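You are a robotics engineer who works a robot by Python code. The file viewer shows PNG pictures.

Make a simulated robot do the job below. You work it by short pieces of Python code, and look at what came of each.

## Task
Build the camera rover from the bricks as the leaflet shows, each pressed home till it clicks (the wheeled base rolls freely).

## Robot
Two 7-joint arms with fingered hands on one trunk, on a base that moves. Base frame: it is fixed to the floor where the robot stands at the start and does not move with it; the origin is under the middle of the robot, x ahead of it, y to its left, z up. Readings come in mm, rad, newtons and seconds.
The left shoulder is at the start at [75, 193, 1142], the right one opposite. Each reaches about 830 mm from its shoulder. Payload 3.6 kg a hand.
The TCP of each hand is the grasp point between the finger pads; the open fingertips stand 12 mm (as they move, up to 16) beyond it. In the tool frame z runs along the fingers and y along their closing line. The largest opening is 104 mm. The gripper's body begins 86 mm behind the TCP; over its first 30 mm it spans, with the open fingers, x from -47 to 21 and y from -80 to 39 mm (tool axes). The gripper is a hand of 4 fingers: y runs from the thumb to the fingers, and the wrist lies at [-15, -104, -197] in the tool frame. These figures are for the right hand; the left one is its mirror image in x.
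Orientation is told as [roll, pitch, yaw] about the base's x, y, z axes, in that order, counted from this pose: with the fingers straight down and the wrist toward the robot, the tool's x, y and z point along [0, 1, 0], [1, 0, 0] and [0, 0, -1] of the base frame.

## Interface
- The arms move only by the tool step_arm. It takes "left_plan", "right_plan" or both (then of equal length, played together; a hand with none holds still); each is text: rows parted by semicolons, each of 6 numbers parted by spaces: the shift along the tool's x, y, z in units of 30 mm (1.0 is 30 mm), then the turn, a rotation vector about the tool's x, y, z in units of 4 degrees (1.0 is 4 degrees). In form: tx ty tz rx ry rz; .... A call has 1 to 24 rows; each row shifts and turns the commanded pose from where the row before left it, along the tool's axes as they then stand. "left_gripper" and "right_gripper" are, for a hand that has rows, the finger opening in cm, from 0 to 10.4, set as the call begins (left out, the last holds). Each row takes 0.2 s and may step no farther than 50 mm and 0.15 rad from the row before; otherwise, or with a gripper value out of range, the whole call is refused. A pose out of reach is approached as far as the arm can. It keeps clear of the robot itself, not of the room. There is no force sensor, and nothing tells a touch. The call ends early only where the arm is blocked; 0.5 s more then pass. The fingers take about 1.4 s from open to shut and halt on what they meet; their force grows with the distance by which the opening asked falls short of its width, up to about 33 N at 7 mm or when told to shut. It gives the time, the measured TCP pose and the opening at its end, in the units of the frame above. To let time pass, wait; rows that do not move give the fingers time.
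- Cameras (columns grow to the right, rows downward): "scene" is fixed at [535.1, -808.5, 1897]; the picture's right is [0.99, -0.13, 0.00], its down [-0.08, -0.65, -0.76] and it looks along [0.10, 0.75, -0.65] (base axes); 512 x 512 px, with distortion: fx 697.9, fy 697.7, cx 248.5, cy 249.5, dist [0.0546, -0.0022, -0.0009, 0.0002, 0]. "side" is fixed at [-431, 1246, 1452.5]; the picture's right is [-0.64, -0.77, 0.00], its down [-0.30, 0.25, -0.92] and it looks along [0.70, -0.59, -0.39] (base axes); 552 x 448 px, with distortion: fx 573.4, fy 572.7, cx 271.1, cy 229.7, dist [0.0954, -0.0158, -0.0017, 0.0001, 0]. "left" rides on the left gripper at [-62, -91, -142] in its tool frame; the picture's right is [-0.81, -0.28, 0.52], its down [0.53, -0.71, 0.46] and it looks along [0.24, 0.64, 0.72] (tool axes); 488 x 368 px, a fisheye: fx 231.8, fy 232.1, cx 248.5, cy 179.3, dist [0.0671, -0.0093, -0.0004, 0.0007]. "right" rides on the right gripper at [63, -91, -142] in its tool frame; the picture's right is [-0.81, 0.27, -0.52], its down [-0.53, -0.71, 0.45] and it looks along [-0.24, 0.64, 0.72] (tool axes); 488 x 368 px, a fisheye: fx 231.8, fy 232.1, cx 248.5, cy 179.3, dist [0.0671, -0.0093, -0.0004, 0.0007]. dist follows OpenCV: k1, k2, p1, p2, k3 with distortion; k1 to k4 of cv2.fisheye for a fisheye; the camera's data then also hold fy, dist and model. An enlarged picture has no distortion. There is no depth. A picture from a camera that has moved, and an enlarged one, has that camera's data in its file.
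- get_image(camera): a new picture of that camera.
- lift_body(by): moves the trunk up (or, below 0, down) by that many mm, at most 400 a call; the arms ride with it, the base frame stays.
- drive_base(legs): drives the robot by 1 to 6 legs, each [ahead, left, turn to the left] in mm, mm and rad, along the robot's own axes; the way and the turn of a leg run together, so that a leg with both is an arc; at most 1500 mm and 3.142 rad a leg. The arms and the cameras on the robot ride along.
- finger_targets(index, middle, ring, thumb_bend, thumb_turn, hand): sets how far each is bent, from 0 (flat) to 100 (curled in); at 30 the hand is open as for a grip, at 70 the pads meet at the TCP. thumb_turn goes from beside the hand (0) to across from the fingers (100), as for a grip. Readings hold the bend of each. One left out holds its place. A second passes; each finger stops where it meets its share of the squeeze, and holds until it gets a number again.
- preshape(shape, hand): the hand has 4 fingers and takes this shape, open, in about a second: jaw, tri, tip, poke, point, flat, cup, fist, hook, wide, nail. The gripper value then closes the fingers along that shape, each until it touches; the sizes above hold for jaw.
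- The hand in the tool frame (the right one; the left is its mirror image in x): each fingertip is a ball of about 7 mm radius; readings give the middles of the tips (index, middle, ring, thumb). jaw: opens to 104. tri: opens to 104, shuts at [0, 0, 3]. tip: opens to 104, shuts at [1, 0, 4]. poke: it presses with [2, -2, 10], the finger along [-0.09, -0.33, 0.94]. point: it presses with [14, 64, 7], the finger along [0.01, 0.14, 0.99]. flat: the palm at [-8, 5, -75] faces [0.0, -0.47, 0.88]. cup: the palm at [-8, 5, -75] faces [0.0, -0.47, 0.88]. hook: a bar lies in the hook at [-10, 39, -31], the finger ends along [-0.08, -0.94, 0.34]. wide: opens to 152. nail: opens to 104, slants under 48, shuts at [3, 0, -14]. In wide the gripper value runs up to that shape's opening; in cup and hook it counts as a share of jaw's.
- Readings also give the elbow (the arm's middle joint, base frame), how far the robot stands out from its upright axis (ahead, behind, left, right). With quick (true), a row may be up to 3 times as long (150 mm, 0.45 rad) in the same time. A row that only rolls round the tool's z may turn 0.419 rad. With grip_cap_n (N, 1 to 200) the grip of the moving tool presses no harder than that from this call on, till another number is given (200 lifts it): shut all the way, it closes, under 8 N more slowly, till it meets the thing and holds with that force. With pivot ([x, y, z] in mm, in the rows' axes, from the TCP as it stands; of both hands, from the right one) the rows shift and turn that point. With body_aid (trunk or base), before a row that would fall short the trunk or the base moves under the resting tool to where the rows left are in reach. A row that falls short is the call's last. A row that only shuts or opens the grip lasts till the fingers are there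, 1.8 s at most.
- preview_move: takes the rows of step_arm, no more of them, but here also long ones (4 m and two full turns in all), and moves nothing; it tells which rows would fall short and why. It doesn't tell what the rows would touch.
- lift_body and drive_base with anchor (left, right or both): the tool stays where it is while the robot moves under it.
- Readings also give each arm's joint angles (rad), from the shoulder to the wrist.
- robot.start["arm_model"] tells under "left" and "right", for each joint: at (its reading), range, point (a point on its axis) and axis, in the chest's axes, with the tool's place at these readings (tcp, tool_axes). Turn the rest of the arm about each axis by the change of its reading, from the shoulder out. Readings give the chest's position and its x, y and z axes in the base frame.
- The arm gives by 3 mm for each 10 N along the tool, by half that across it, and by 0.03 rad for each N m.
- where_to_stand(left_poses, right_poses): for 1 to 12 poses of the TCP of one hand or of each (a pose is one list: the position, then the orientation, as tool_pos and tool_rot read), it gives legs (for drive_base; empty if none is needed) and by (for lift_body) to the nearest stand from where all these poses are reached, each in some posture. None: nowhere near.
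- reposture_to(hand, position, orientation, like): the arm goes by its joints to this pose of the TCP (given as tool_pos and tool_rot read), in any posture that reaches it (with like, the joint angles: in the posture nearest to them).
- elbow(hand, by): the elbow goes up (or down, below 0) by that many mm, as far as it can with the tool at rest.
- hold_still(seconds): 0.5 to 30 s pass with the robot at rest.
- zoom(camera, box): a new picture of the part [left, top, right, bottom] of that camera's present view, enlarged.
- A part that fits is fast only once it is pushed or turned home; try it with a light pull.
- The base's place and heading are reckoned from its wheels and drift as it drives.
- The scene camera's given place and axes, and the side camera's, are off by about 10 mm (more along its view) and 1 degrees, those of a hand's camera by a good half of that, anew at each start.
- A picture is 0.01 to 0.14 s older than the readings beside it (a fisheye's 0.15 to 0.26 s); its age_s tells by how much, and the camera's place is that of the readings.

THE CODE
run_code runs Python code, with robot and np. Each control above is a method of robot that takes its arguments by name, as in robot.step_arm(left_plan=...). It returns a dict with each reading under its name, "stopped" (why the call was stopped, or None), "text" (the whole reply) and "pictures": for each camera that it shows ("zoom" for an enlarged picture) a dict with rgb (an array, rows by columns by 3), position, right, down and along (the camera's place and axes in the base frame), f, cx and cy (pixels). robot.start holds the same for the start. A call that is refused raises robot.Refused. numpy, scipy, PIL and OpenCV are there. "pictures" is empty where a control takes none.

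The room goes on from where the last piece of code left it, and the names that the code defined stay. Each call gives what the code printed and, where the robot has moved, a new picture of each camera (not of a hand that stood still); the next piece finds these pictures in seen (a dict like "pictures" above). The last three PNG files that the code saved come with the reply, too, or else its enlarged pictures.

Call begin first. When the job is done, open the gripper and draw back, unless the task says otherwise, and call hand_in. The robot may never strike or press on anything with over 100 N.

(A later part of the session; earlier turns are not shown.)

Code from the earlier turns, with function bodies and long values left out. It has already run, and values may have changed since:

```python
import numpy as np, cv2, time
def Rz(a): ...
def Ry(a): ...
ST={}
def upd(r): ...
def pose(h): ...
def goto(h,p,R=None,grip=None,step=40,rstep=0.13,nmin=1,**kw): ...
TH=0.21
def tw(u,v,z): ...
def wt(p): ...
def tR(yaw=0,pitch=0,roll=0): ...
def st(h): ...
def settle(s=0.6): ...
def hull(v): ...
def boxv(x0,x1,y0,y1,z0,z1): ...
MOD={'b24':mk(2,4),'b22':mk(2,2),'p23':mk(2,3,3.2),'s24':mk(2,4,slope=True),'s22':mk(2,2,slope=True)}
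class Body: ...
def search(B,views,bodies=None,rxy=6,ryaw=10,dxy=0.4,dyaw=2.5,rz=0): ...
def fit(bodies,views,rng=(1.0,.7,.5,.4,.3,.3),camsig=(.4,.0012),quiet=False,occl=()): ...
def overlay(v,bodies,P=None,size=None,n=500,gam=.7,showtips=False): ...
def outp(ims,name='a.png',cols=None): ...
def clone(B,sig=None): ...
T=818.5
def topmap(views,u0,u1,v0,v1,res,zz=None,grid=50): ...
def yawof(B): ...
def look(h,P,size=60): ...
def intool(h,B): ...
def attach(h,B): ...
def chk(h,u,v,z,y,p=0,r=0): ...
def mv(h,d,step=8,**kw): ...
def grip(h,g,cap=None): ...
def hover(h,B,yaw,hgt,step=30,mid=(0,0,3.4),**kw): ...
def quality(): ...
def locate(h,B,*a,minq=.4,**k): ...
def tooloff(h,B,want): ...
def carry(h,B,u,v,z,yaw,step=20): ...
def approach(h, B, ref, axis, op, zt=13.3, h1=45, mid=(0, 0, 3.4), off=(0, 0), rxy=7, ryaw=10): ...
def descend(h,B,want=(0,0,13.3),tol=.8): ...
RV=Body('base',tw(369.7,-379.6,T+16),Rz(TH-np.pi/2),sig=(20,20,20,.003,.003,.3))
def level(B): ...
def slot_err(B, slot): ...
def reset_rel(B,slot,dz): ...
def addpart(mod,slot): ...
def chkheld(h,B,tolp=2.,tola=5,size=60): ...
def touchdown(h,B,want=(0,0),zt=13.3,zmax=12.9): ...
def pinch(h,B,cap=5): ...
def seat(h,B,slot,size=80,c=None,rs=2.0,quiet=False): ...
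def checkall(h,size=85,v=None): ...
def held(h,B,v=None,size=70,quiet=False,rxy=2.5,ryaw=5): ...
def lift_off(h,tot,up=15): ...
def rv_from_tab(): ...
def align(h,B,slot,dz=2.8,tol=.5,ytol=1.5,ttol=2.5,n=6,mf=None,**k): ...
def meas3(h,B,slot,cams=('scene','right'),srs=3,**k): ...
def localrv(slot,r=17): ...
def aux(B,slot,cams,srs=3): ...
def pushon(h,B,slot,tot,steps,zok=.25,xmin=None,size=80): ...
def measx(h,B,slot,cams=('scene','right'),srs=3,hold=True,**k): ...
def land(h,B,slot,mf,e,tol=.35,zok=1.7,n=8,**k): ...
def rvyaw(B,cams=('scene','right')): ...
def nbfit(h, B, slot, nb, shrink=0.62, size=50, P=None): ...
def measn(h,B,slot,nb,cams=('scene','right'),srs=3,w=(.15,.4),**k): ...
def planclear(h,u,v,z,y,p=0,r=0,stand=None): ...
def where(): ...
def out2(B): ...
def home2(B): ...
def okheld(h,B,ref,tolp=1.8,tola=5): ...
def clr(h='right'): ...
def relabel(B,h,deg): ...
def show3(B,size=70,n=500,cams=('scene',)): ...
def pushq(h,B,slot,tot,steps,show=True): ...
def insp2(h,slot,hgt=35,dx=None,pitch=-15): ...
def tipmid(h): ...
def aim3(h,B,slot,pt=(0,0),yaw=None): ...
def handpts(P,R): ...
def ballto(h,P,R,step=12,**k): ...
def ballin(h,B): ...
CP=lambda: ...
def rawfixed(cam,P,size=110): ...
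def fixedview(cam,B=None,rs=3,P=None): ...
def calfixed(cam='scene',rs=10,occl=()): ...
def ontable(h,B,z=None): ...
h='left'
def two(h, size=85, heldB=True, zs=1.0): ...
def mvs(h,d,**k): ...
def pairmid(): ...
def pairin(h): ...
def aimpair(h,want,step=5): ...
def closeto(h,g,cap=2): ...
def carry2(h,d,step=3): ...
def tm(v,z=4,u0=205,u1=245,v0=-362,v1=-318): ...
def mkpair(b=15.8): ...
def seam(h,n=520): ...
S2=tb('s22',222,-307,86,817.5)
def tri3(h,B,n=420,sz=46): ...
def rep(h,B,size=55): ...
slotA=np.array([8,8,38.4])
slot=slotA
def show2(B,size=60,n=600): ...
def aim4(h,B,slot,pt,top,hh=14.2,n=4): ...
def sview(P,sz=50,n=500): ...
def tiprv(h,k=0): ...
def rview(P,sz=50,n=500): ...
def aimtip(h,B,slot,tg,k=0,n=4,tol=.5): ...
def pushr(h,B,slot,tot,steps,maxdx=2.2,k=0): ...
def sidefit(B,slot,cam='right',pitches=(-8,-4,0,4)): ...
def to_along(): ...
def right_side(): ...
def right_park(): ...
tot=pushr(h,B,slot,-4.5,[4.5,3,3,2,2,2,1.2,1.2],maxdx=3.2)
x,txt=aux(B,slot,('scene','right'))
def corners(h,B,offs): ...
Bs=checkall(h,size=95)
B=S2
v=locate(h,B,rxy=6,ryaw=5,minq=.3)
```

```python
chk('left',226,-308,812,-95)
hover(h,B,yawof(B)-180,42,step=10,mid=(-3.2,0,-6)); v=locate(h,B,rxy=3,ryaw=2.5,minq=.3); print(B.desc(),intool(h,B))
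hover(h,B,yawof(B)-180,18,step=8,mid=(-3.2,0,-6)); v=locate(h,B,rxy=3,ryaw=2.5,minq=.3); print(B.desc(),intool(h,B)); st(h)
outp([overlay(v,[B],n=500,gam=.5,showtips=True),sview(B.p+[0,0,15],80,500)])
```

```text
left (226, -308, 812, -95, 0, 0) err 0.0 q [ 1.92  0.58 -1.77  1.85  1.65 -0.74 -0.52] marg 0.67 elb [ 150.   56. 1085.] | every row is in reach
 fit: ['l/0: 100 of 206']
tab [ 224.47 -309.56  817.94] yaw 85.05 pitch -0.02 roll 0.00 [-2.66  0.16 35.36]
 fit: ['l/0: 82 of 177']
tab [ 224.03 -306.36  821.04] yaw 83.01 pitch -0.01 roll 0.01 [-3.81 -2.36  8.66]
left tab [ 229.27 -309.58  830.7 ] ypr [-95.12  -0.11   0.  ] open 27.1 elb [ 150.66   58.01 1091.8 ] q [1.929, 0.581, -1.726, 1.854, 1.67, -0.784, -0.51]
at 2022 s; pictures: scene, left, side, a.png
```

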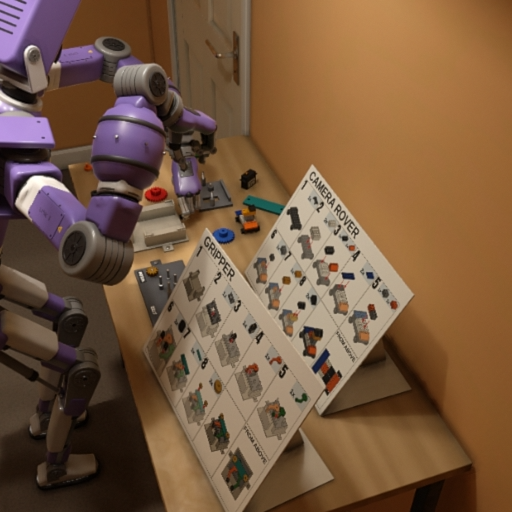

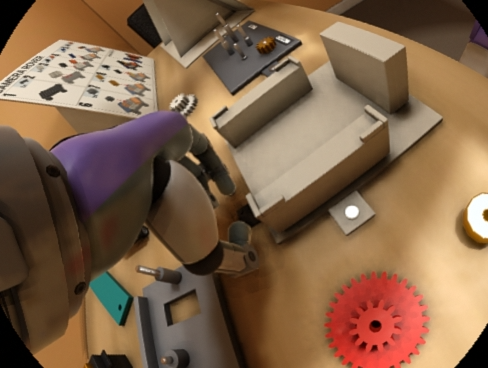

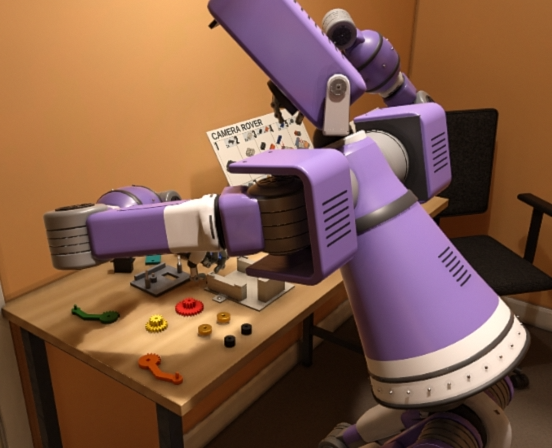

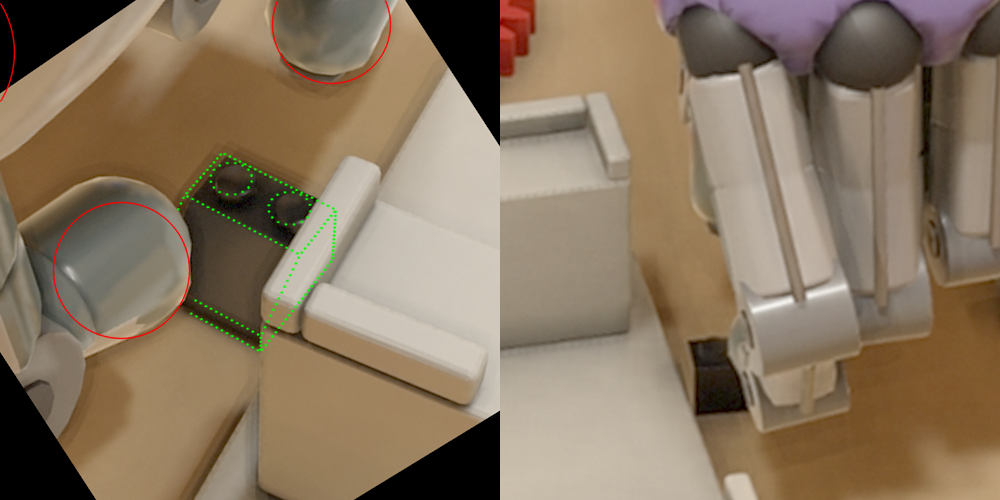

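```python
E_,ed_=hull(boxv(-60,1.2,-12,12,0,41)); MOD['wall']=dict(hulls=[E_],edges=ed_,studs=np.zeros((0,3)),H=41,a=30,b=12)
WL=Body('wall',tw(208.7,-292.5,818),Rz(TH))
def loc2(h,B,zs=1.,rxy=2.5):
    v=look(h,B.p+[0,0,4],58); globals()['LV']=v; B.R=Rz(TH+np.radians(85.1)); ontable(h,B,818.); B.sig=np.array([20,20,zs,.002,.002,.01])
    search(B,[v],[B,WL],rxy=rxy,ryaw=0); fit([B],[v],quiet=True,occl=[WL]); fit([B],[v],rng=(.4,.3,.3),quiet=True,occl=[WL]); print(B.desc(),intool(h,B),'q %.2f'%quality(),'tcp',wt(pose(h)[0]).round(1),ST['left_fingertips'][0],ST['left_fingertips'][3]); return v
B.p=tw(224.3,-309,818); v=loc2(h,B); ims=[overlay(v,[B,WL],n=450,gam=.5,showtips=True)]
for zt in (2,-3.5):
    mv(h,tooloff(h,B,(-3.2,-.3,zt)),step=3); v=loc2(h,B); ims.append(overlay(v,[B,WL],n=450,gam=.5,showtips=True))
outp(ims,cols=3)
```

```text
tab [ 224.56 -309.2   817.29] yaw 85.22 pitch -0.01 roll -0.00 [-3.02  0.41 12.41] q 0.55 tcp [ 229.3 -309.6  830.7] [-2.2, 20.6, -12.6] [-2.1, -22.5, -14.2]
tab [ 223.44 -309.22  818.88] yaw 85.09 pitch 0.01 roll -0.00 [-3.67 -0.72  0.02] q 0.62 tcp [ 228.7 -310.8  819.9] [-2.2, 20.6, -12.6] [-2.1, -22.5, -14.2]
tab [ 223.79 -309.33  818.48] yaw 85.13 pitch -0.00 roll 0.00 [-2.91  1.18 -2.27] q 0.57 tcp [ 228.4 -309.   817.2] [-2.2, 20.6, -12.6] [-2.1, -22.5, -14.2]
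at 2025 s; pictures: scene, left, side, a.png
```

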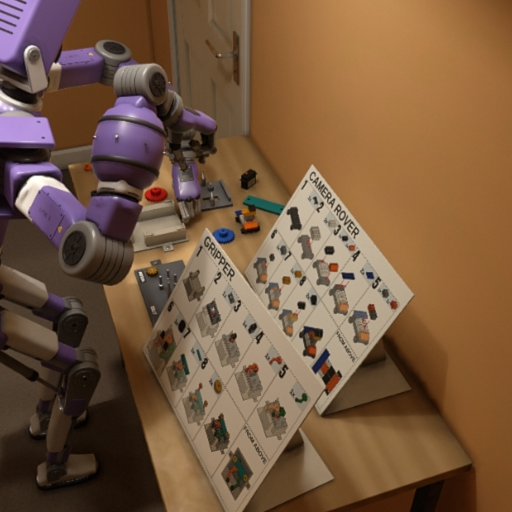

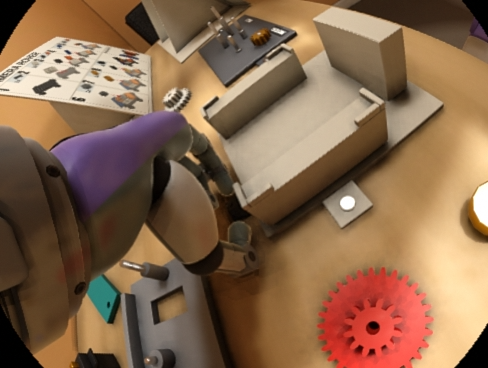

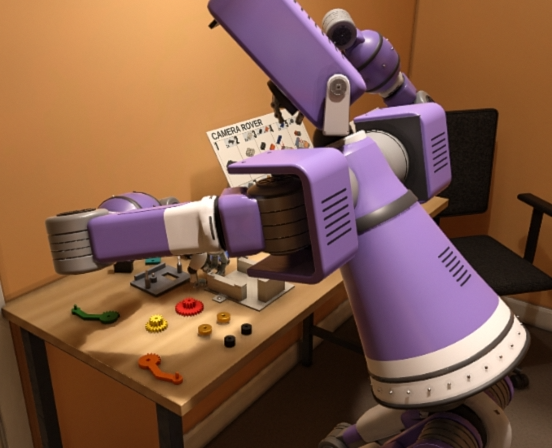

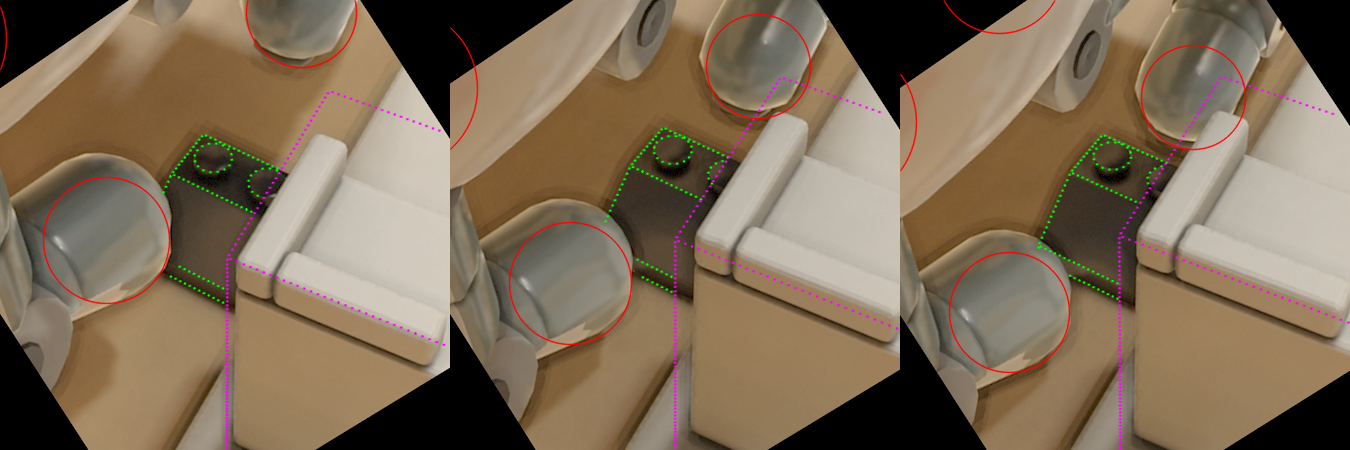

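```python
mv(h,tooloff(h,B,(-3.2,-.3,-5.3)),step=2); v=loc2(h,B); ims=[overlay(v,[B],n=450,gam=.5,showtips=True)]
for i in range(2):
    t=intool(h,B)
    if t[2]<-6.8: break
    mv(h,(0,0,-1.)); v=loc2(h,B); ims.append(overlay(v,[B],n=450,gam=.5,showtips=True))
outp(ims,cols=3)
```

```text
tab [ 223.39 -309.75  818.33] yaw 84.94 pitch -0.00 roll 0.00 [-2.77 -0.23 -5.43] q 0.55 tcp [ 227.8 -310.8  813.9] [-1.2, 21.2, -13.9] [-2.1, -22.5, -14.2]
tab [ 223.46 -309.8   818.34] yaw 85.20 pitch 0.00 roll 0.01 [-2.5  -0.18 -5.54] q 0.49 tcp [ 227.6 -310.8  813.8] [-1.2, 21.2, -13.9] [-2.1, -22.5, -14.2]
tab [ 225.33 -309.89  818.48] yaw 85.09 pitch 0.00 roll 0.00 [-3.08 -1.38 -5.98] q 0.54 tcp [ 229.9 -312.1  813.5] [-1.7, 19.4, -13.5] [-2.1, -22.5, -14.2]
at 2028 s; pictures: scene, left, side, a.png
```

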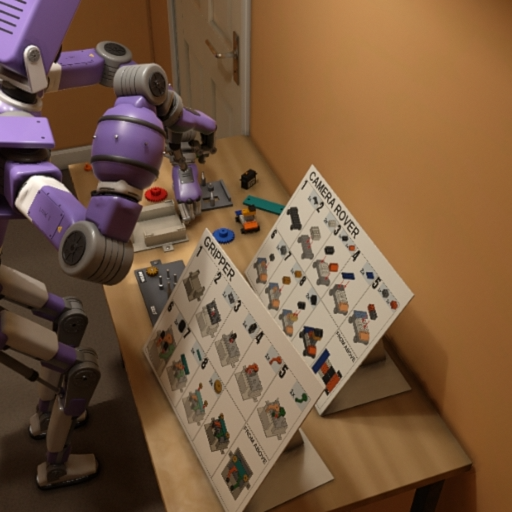

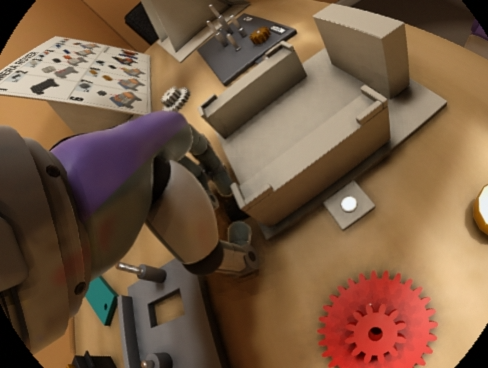

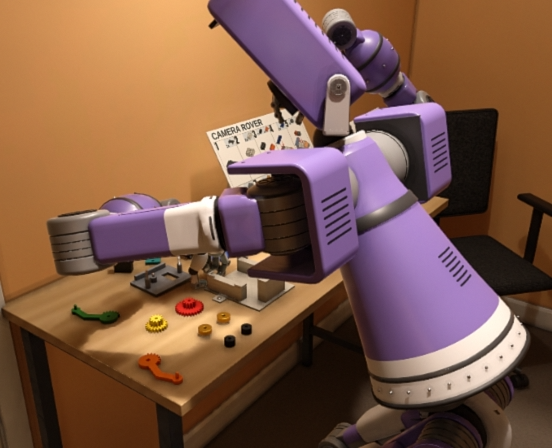

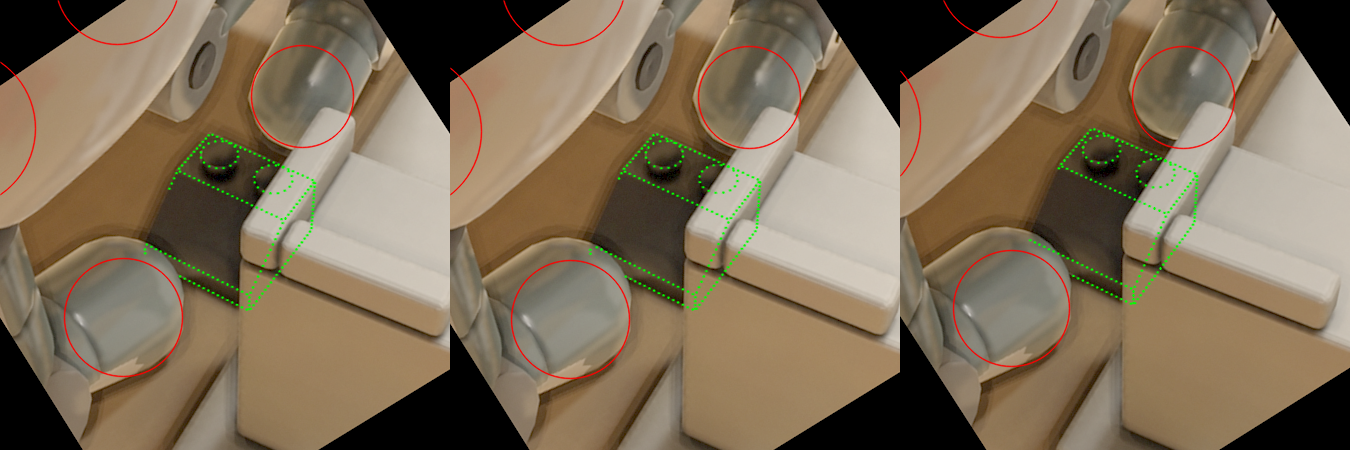

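```python
def hv(h,B,n=450): P=B.p+[0,0,4]; return look(h,P,56).virt(P,48,n,.5).rgb
attach(h,B); grip(h,0,2); ims=[hv(h,B)]
for d in ((0,0,1.5),(1,0,1.5)):
    mv(h,d,step=1); p,R=pose(h); B.p=p+R@B.rel[0]; ims.append(hv(h,B)); print(ST['left_opening'],ST['left_fingertips'][0],ST['left_fingertips'][3])
outp(ims,cols=3)
```

```text
opening 13.4 tips [-3.0, 12.5, -14.2] [-2.1, -15.9, -15.4]
12.2 [-3.0, 12.5, -14.2] [-1.8, -14.0, -14.9]
11.7 [-3.0, 12.5, -14.2] [-1.8, -14.0, -14.9]
at 2031 s; pictures: scene, left, side, a.png
```

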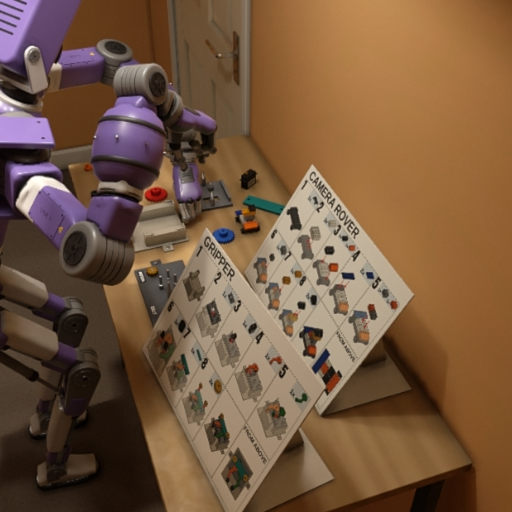

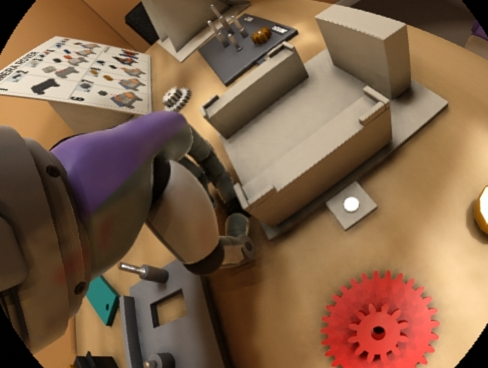

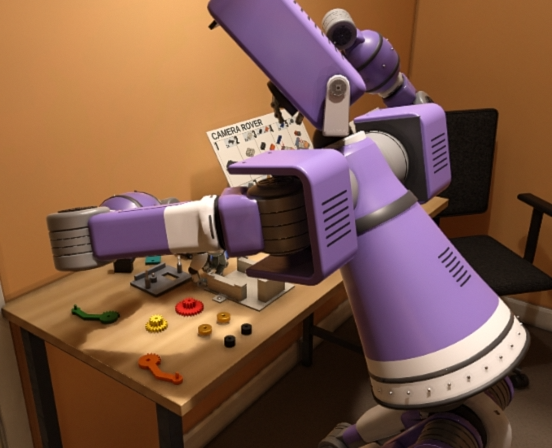

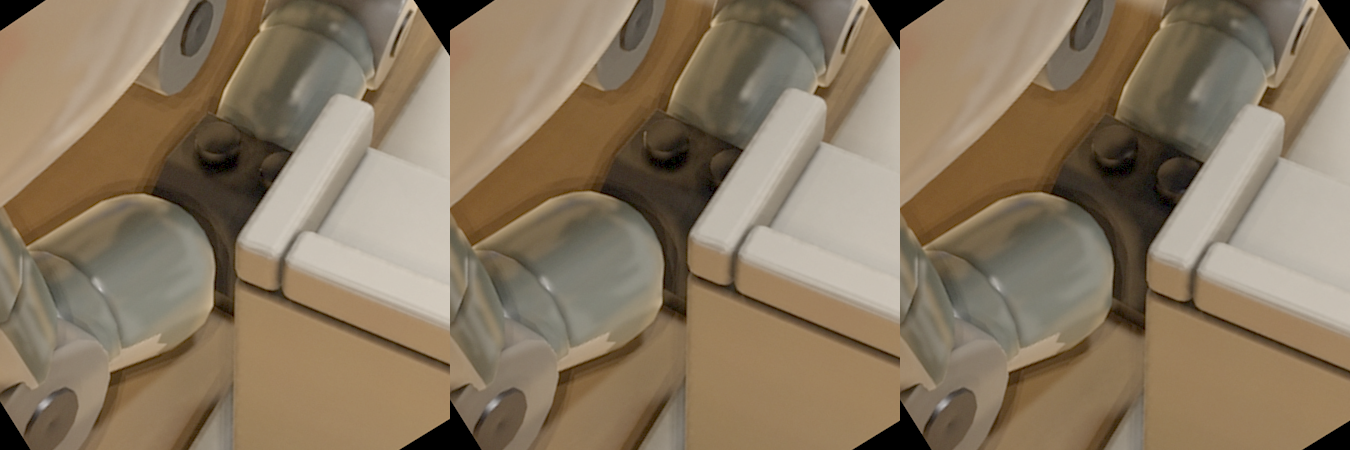

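```python
mv(h,(6,-2,2.5),step=2); mv(h,(18,-34,1),step=4)
p,R=pose(h); B.p=p+R@B.rel[0]; B.R=R@B.rel[1]; B.zin=-7.2
best=None
for pt in (0,5,10):
    C=clone(B); C.R=B.R@Ry(np.radians(pt)); attach(h,C); C.zin=-7.2; v=held(h,C,quiet=True,size=55); q=quality()
    if best is None or q>best[0]: best=(q,C.p.copy(),C.R.copy())
B.p,B.R=best[1:]; attach(h,B); e=rep(h,B); outp([overlay(LV,[B],n=500,gam=.5)])
```

```text
tab [ 248.9  -344.53  823.87] yaw 83.73 pitch 3.98 roll -1.70 [-3.86 -2.11 -7.17] q 0.72 11.6 [-3.0, 12.5, -14.2] [-1.8, -14.0, -14.9]
at 2036 s; pictures: scene, left, side, a.png
```

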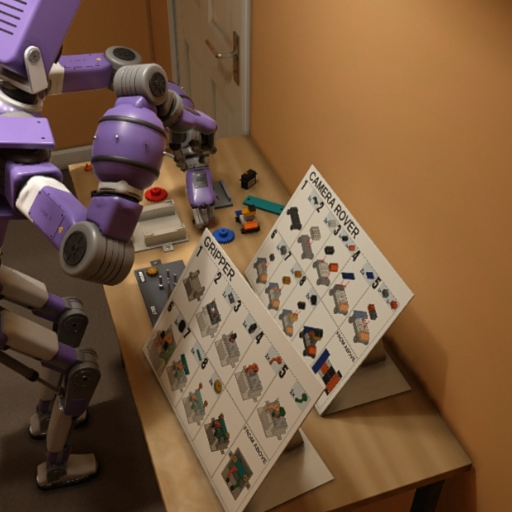

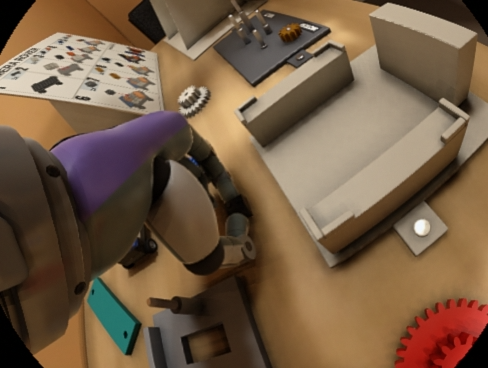

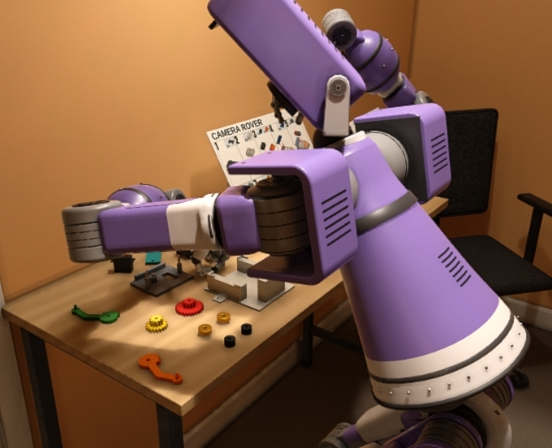

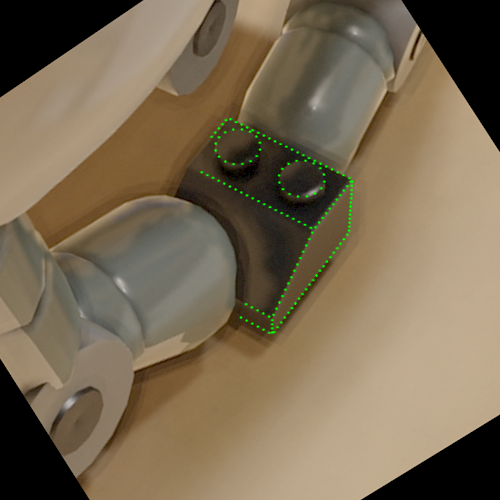

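```python
mv(h,(5,0,45),step=6)
carry(h,B,255,-343,T+50,132,step=6); carry(h,B,255,-343,T+50,180,step=6); e=rep(h,B); st(h)
carry(h,B,255,-343,T+18,180,step=6); e=rep(h,B); carry(h,B,255,-343,T+4,180,step=4); e=rep(h,B)
outp([overlay(LV,[B],n=500,gam=.5),sview(B.p+[0,0,15],110,500)])
```

```text
tab [ 256.62 -343.94  866.81] yaw -179.53 pitch 0.30 roll -0.49 [-4.5  -1.8  -7.18] q 0.90 11.8 [-3.6, 12.5, -13.5] [-2.7, -14.3, -14.9]
left tab [ 258.3  -337.92  860.3 ] ypr [ 0.79  3.84 -1.78] open 11.8 elb [ 188.16  -29.09 1099.1 ] q [1.983, 0.284, -1.709, 2.005, 0.822, -1.553, 1.794]
 tab [ 256.15 -343.36  836.75] yaw -179.55 pitch -0.16 roll -0.28 [-4.47 -1.61 -7.19] q 0.90 11.9 [-3.6, 12.5, -13.5] [-2.7, -14.3, -14.9]
 tab [ 252.65 -342.98  821.  ] yaw 176.76 pitch 2.73 roll 1.35 [-4.33 -2.45 -7.14] q 0.75 11.9 [-4.5, 11.1, -13.6] [-1.8, -14.5, -15.3]
at 2047 s; pictures: scene, left, side, a.png
```

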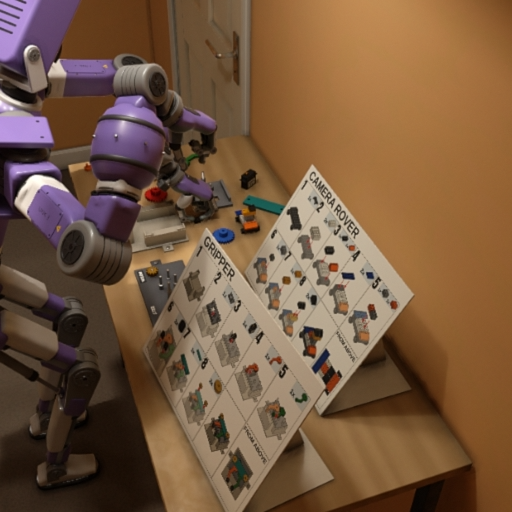

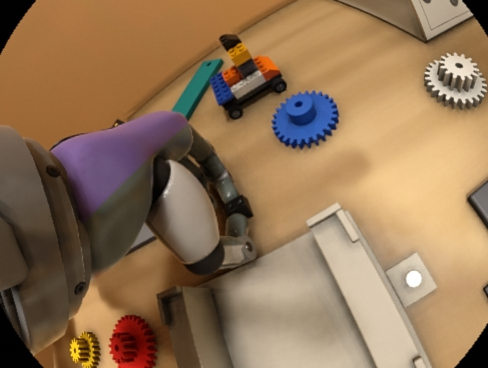

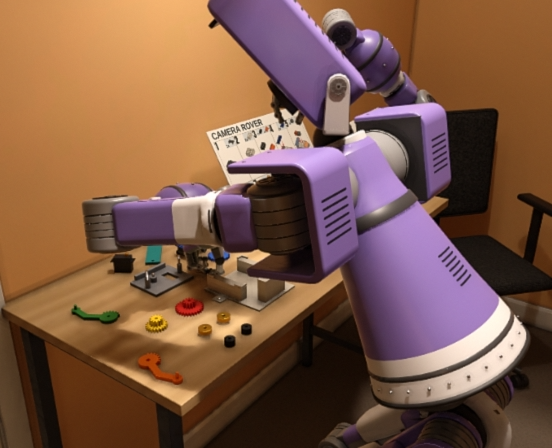

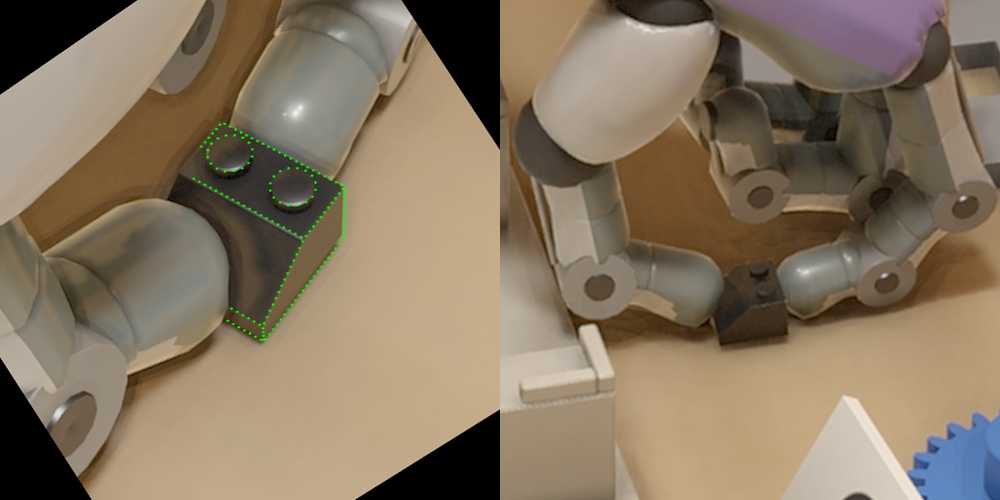

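```python
mv(h,(0,0,-2),step=1); e=rep(h,B)
grip(h,24); B.zin=None; level(B); B.sig=np.array([20,20,3,.002,.002,.3]); v=locate(h,B,rxy=2.5,ryaw=5,minq=.3); print(B.desc(),intool(h,B))
mv(h,(0,0,6),step=2); v=locate(h,B,rxy=2.5,ryaw=5,minq=.3); print(B.desc(),intool(h,B)); ims=[overlay(v,[B],n=450,gam=.5)]
assert B.p[2]<821.5
mv(h,(0,0,70),step=10); upd(robot.preshape(shape='tip',hand='left')); grip(h,28,5)
goto(h,tw(255,-343,890),tR(-45),step=12,rstep=.1); goto(h,tw(255,-343,885),tR(-90),step=12,rstep=.1)
v=approach(h,B,-90,'y',28,mid=(-3.6,0,3.4),rxy=4,ryaw=5); ims.append(overlay(v,[B],n=450,gam=.5,showtips=True)); outp(ims)
```

```text
tab [ 251.93 -342.77  820.85] yaw 177.41 pitch 3.05 roll -0.07 [-4.1  -2.58 -7.18] q 0.91 12.3 [-4.5, 11.1, -13.6] [-1.8, -14.5, -15.3]
 opening 23.6 tips [-2.8, 18.7, -14.8] [-1.9, -20.7, -15.6]
 fit: ['l/0: 142 of 169']
tab [ 252.54 -342.16  819.09] yaw 176.88 pitch -0.01 roll -0.02 [-3.38 -1.91 -5.1 ]
 fit: ['l/0: 161 of 174']
tab [ 253.5  -341.26  818.62] yaw 176.90 pitch -0.02 roll -0.03 [-3.28 -1.6   0.46]
 opening 29.1 tips [0.0, 20.7, 3.7] [-0.4, -22.1, 2.5]
 fit: ['l/0: 158 of 200']
tab [ 252.34 -340.08  817.95] yaw 176.59 pitch -0.04 roll 0.01
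 fit: ['l/0: 152 of 186']
tab [ 253.39 -341.4   817.9 ] yaw 176.65 pitch -0.05 roll -0.00 [-3.79  0.86 24.3 ]
at 2064 s; pictures: scene, left, side, a.png
```

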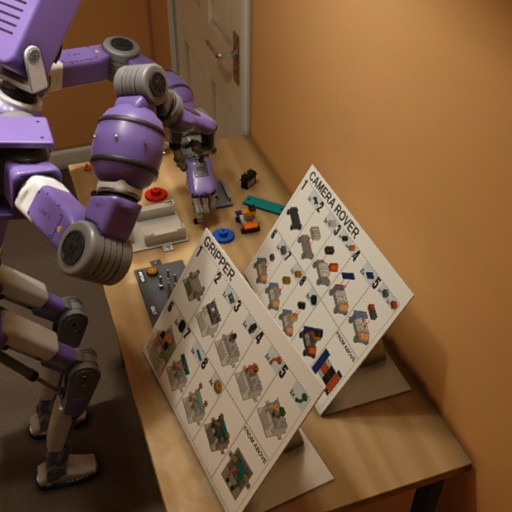

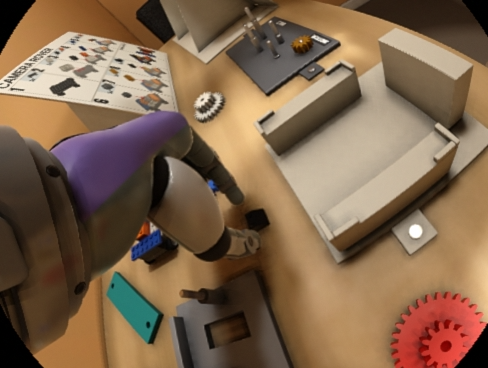

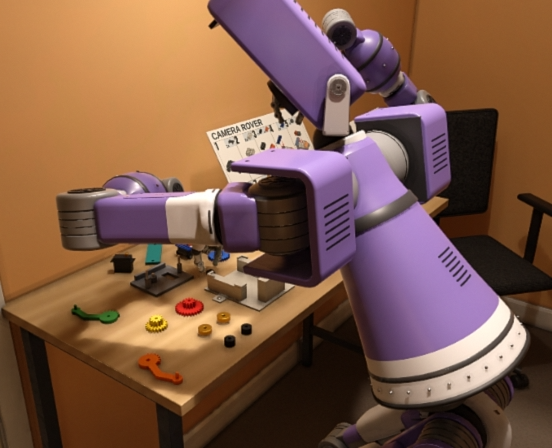

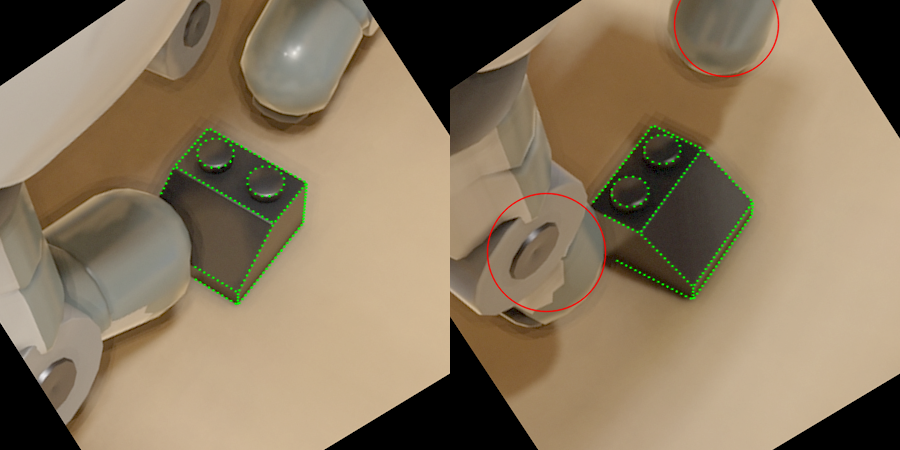

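```python
v=touchdown(h,B,(-3.4,0),zt=14,zmax=13.4); v=pinch(h,B); B.zin=13.3
mv(h,(0,0,18),step=4); carry(h,B,252,-345,T+25,-135,step=5); carry(h,B,252,-347,T+22,-90,step=5); chkheld(h,B,2.5,6)
carry(h,B,252,-347,T+2.5,-90,step=4); chkheld(h,B,2.5,6); mv(h,(0,0,817.3-B.p[2]),step=1.5); chkheld(h,B,2.5,6); ims=[overlay(LV,[B],n=450,gam=.5)]
grip(h,27); B.zin=None; level(B); B.sig=np.array([20,20,3,.002,.002,.3]); v=locate(h,B,rxy=2.5,ryaw=5); print(B.desc(),intool(h,B))
mv(h,(0,0,6),step=3); v=locate(h,B,rxy=2.5,ryaw=5); print(B.desc(),intool(h,B)); ims.append(overlay(v,[B],n=450,gam=.5)); outp(ims)
```

```text
intool [-3.5   0.23 16.05]
 intool [-3.62 -0.12 12.86]
 intool [-3.58 -0.07 13.94]
 down [-3.24  0.69 12.91]
 opening 11.1 tips [-0.8, 12.6, 4.1] [0.5, -14.5, 2.2]
 held tab [ 253.62 -341.66  819.46] yaw 174.82 pitch -0.84 roll 0.08 [-3.27  0.02 13.15] lat 0.7 11.1 q 0.79
 held tab [ 253.33 -340.75  822.42] yaw 174.78 pitch -0.51 roll 0.67 [-3.14  0.31 13.48] lat 0.1 11.1 q 0.82
 held tab [ 252.13 -348.85  840.74] yaw -86.71 pitch 0.36 roll 0.92 [-3.86  0.8  13.29] lat 0.9 10.2 q 0.87
 held tab [ 251.57 -346.55  819.65] yaw -91.33 pitch -1.46 roll -0.35 [-3.89  0.5  13.31] lat 0.7 10.1 q 0.77
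 held tab [ 252.44 -346.41  818.24] yaw -91.18 pitch -0.15 roll -0.22 [-3.58  0.73 13.31] lat 0.6 10.3 q 0.82
 opening 25.3 tips [0.2, 22.9, 4.7] [0.5, -20.7, 3.8]
 fit: ['l/0: 173 of 194']
tab [ 251.57 -346.18  817.95] yaw -93.36 pitch -0.03 roll 0.00 [-3.01 -0.4  14.15]
 fit: ['l/0: 166 of 190']
tab [ 251.03 -345.02  818.24] yaw -93.28 pitch -0.02 roll -0.01 [-3.1   0.51 19.02]
at 2085 s; pictures: scene, left, side, a.png
```

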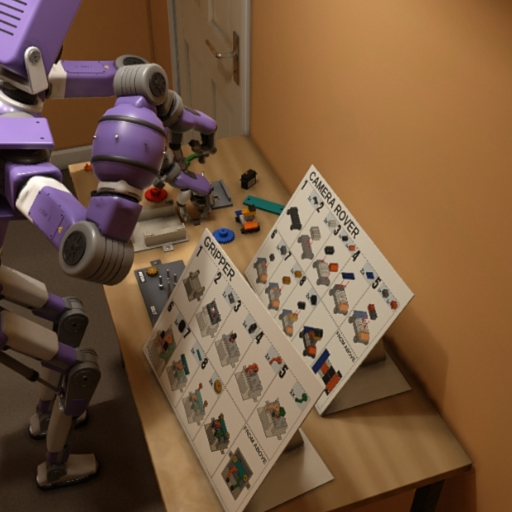

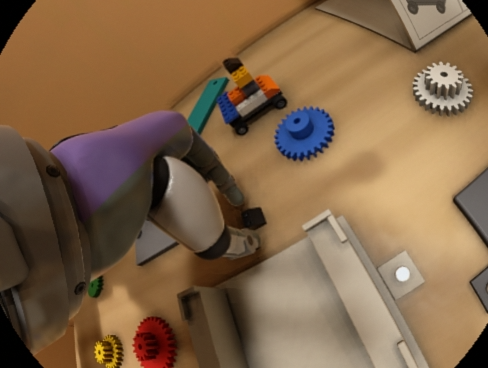

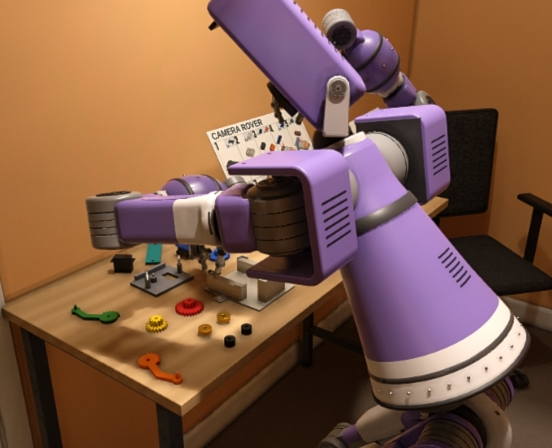

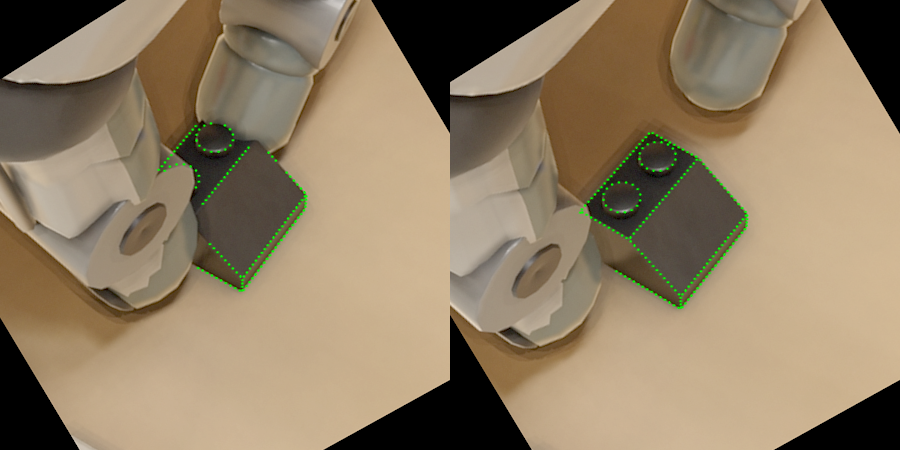

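```python
mv(h,(0,0,50),step=10); goto(h,tw(252,-346,890),tR(-48),step=12,rstep=.1); goto(h,tw(252,-346,885),tR(yawof(B)),step=12,rstep=.1); upd(robot.preshape(shape='nail',hand='left')); grip(h,28,5)
v=locate(h,B,rxy=4,ryaw=5); print(B.desc(),intool(h,B))
hover(h,B,yawof(B),20,step=12,mid=(-1.5,0,-6)); v=locate(h,B,rxy=3,ryaw=2.5); print(B.desc(),intool(h,B)); st(h)
v=descend(h,B,(-1.5,0,0)); v=descend(h,B,(-1.5,0,-5.3),tol=.6); print(ST['left_fingertips'][0],ST['left_fingertips'][3])
for i in range(3):
    mv(h,(0,0,-.8)); v=locate(h,B,rxy=2,ryaw=0,quiet=True,minq=.3); print(' down',intool(h,B),ST['left_fingertips'][0],ST['left_fingertips'][3])
    if intool(h,B)[2]<-6.3: break
for g in (22,18):
    grip(h,g,3); v=locate(h,B,rxy=2,ryaw=2.5,quiet=True,minq=.3); print(B.desc(),intool(h,B))
outp([overlay(v,[B],n=500,gam=.5,showtips=True)])
```

```text
opening 28.1 tips [-1.4, 20.4, -14.0] [-2.1, -22.2, -14.5]
 fit: ['l/0: 159 of 213']
tab [ 250.68 -346.05  818.45] yaw -93.32 pitch -0.02 roll 0.02 [ 0.68  0.27 63.65]
 fit: ['l/0: 131 of 166']
tab [ 249.61 -345.31  818.97] yaw -93.42 pitch -0.01 roll 0.05 [-1.88  0.46 14.13]
left tab [ 253.19 -345.48  834.1 ] ypr [-93.46   0.06   0.  ] open 28.1 elb [ 168.45   20.86 1089.4 ] q [1.939, 0.454, -1.714, 1.717, 1.688, -0.789, -0.49]
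 intool [-1.58 -0.84  1.55]
 intool [-1.72  0.24  0.85]
 intool [-1.81  0.17 -0.4 ]
 intool [-1.31 -0.7  -3.94]
 intool [-1.71  0.03 -5.08]
[-1.4, 20.4, -14.0] [-2.1, -22.2, -14.5]
 down [-0.79  0.32 -6.18] [-1.4, 20.4, -14.0] [-2.1, -22.2, -14.5]
 down [-0.64  0.66 -6.81] [-1.4, 20.4, -14.0] [-2.1, -22.2, -14.5]
 opening 22.8 tips [-2.5, 18.7, -14.1] [-1.7, -18.4, -15.0]
tab [ 249.88 -346.46  819.31] yaw -93.11 pitch -0.01 roll 0.04 [-0.58  0.75 -6.61]
 opening 18.8 tips [-3.1, 16.9, -14.7] [-2.0, -17.1, -14.8]
tab [ 249.9  -346.61  819.34] yaw -93.03 pitch -0.01 roll 0.03 [-0.54  0.8  -6.54]
at 2107 s; pictures: scene, left, side, a.png
```

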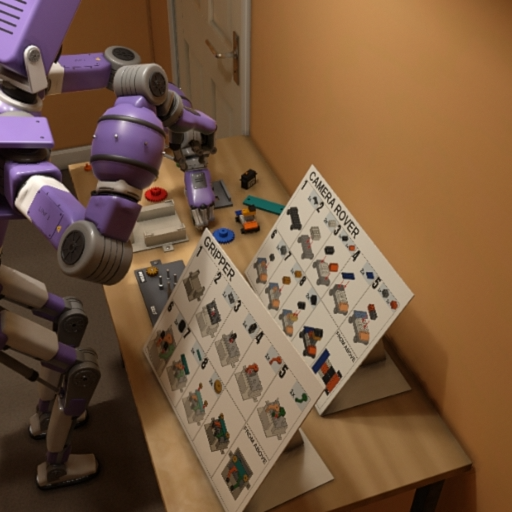

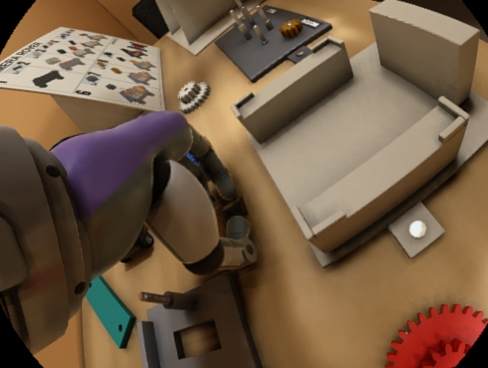

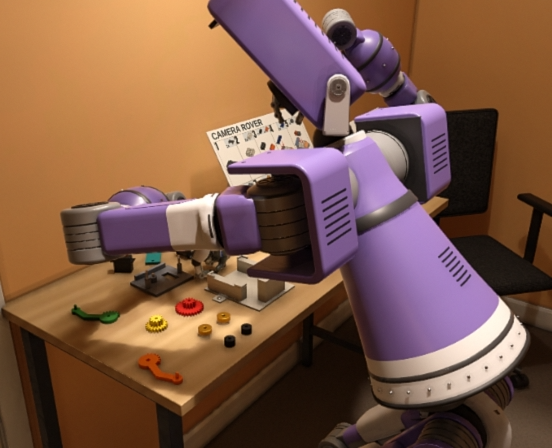

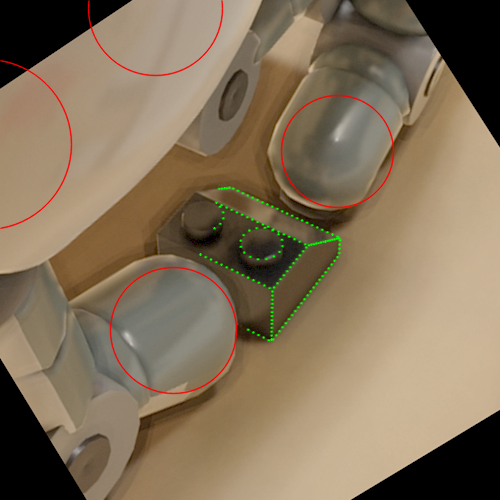

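```python
mv(h,tooloff(h,B,(-1.1,.3,-7.2)),step=1); v=locate(h,B,rxy=2,ryaw=0,quiet=True,minq=.3); print(intool(h,B),ST['left_fingertips'][0],ST['left_fingertips'][3])
attach(h,B); grip(h,0,2); B.zin=-7.1; e=rep(h,B); ims=[overlay(LV,[B],n=400,gam=.5)]
B.zin=-7.4
for d in (1,1,1.5,2):
    mv(h,(0,0,d),step=1); e=rep(h,B)
    if abs(e[1])>12 or quality()<.45: break
ims.append(overlay(LV,[B],n=400,gam=.5)); outp(ims)
```

```text
[-1.24 -0.55 -6.7 ] [-3.1, 16.9, -14.7] [-2.0, -17.1, -14.8]
 opening 12.2 tips [-3.6, 13.0, -14.2] [-2.3, -14.4, -14.9]
 tab [ 249.07 -346.27  820.21] yaw -93.65 pitch 0.63 roll -2.03 [-1.81  0.67 -7.11] q 0.53 12.2 [-3.6, 13.0, -14.2] [-2.3, -14.4, -14.9]
 tab [ 248.93 -346.13  820.61] yaw -93.77 pitch 0.68 roll -2.06 [-1.95  0.55 -7.41] q 0.52 12.2 [-3.6, 13.0, -14.2] [-2.3, -14.4, -14.9]
 tab [ 250.1  -345.07  820.6 ] yaw -93.50 pitch 1.12 roll -2.15 [-2.05  0.62 -7.4 ] q 0.58 12.1 [-3.6, 13.0, -14.2] [-2.3, -14.4, -14.9]
 tab [ 248.99 -345.72  823.21] yaw -93.62 pitch 1.02 roll -2.65 [-2.15  0.62 -7.41] q 0.59 12.1 [-3.6, 13.0, -14.2] [-2.3, -14.4, -14.9]
 tab [ 249.86 -345.87  824.71] yaw -93.56 pitch 1.29 roll -3.18 [-2.27  0.53 -7.41] q 0.59 12.1 [-3.6, 13.0, -14.2] [-2.3, -14.4, -14.9]
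at 2114 s; pictures: scene, left, side, a.png
```

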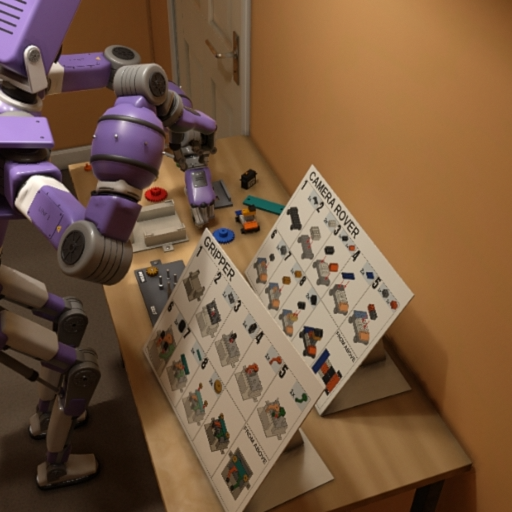

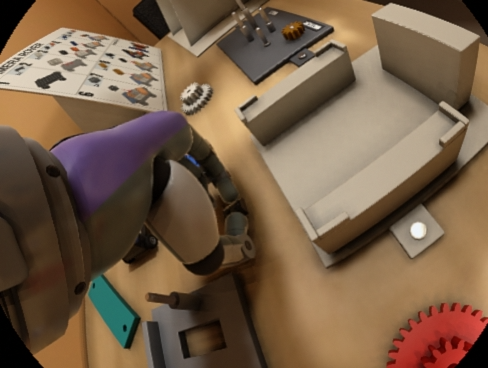

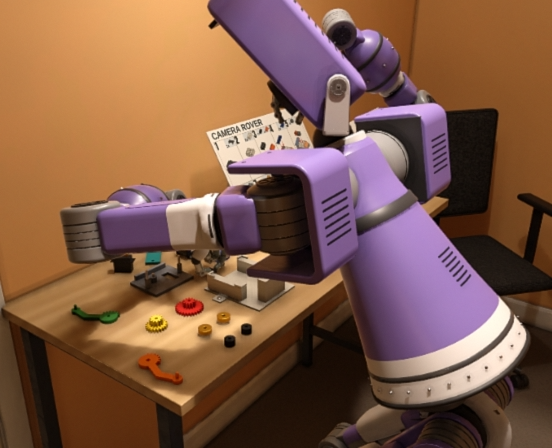

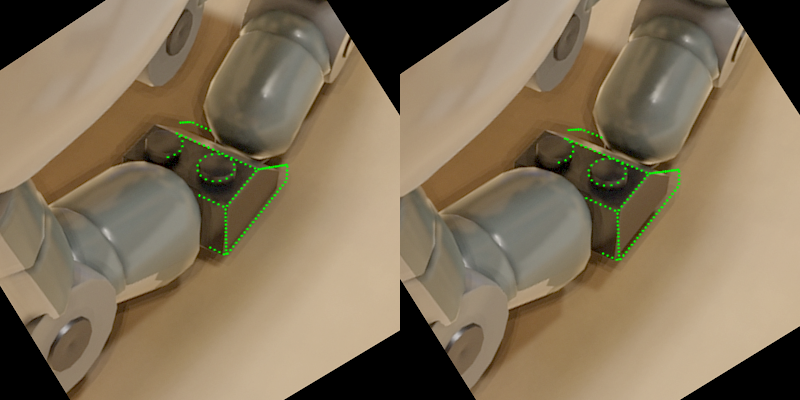

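```python
def multi(h,B,pts=(0,4,8,12),size=55):
    p,R=pose(h); p0=p+R@B.rel[0]; R0b=R@B.rel[1]; yw=np.arctan2(R0b[1,0],R0b[0,0]); best=None; v=look(h,p0+[0,0,3],size)
    for pt in pts:
        C=clone(B); C.p=p0.copy(); C.R=Rz(yw)@Ry(np.radians(pt)); attach(h,C); C.zin=B.zin; held(h,C,v=v,quiet=True); q=quality(); print(pt,C.desc(),'q %.2f'%q)
        if best is None or q>best[0]: best=(q,C.p.copy(),C.R.copy())
    B.p,B.R=best[1:]; attach(h,B)
multi(h,B); settle(2); e=rep(h,B); outp([overlay(LV,[B],n=500,gam=.5)])
```

```text
0 tab [ 250.81 -345.39  824.7 ] yaw -91.11 pitch 4.80 roll 0.51 q 0.69
4 tab [ 250.85 -344.75  824.69] yaw -90.18 pitch 8.63 roll 0.72 q 0.83
8 tab [ 250.85 -344.75  824.69] yaw -90.18 pitch 8.62 roll 0.72 q 0.83
12 tab [ 250.85 -344.28  824.7 ] yaw -89.26 pitch 12.22 roll 0.53 q 0.58
 tab [ 250.84 -344.74  824.59] yaw -90.20 pitch 8.64 roll 0.70 [-1.36 -0.65 -7.39] q 0.83 12.1 [-3.6, 13.0, -14.2] [-2.3, -14.4, -14.9]
at 2116 s; pictures: scene, side, a.png
```

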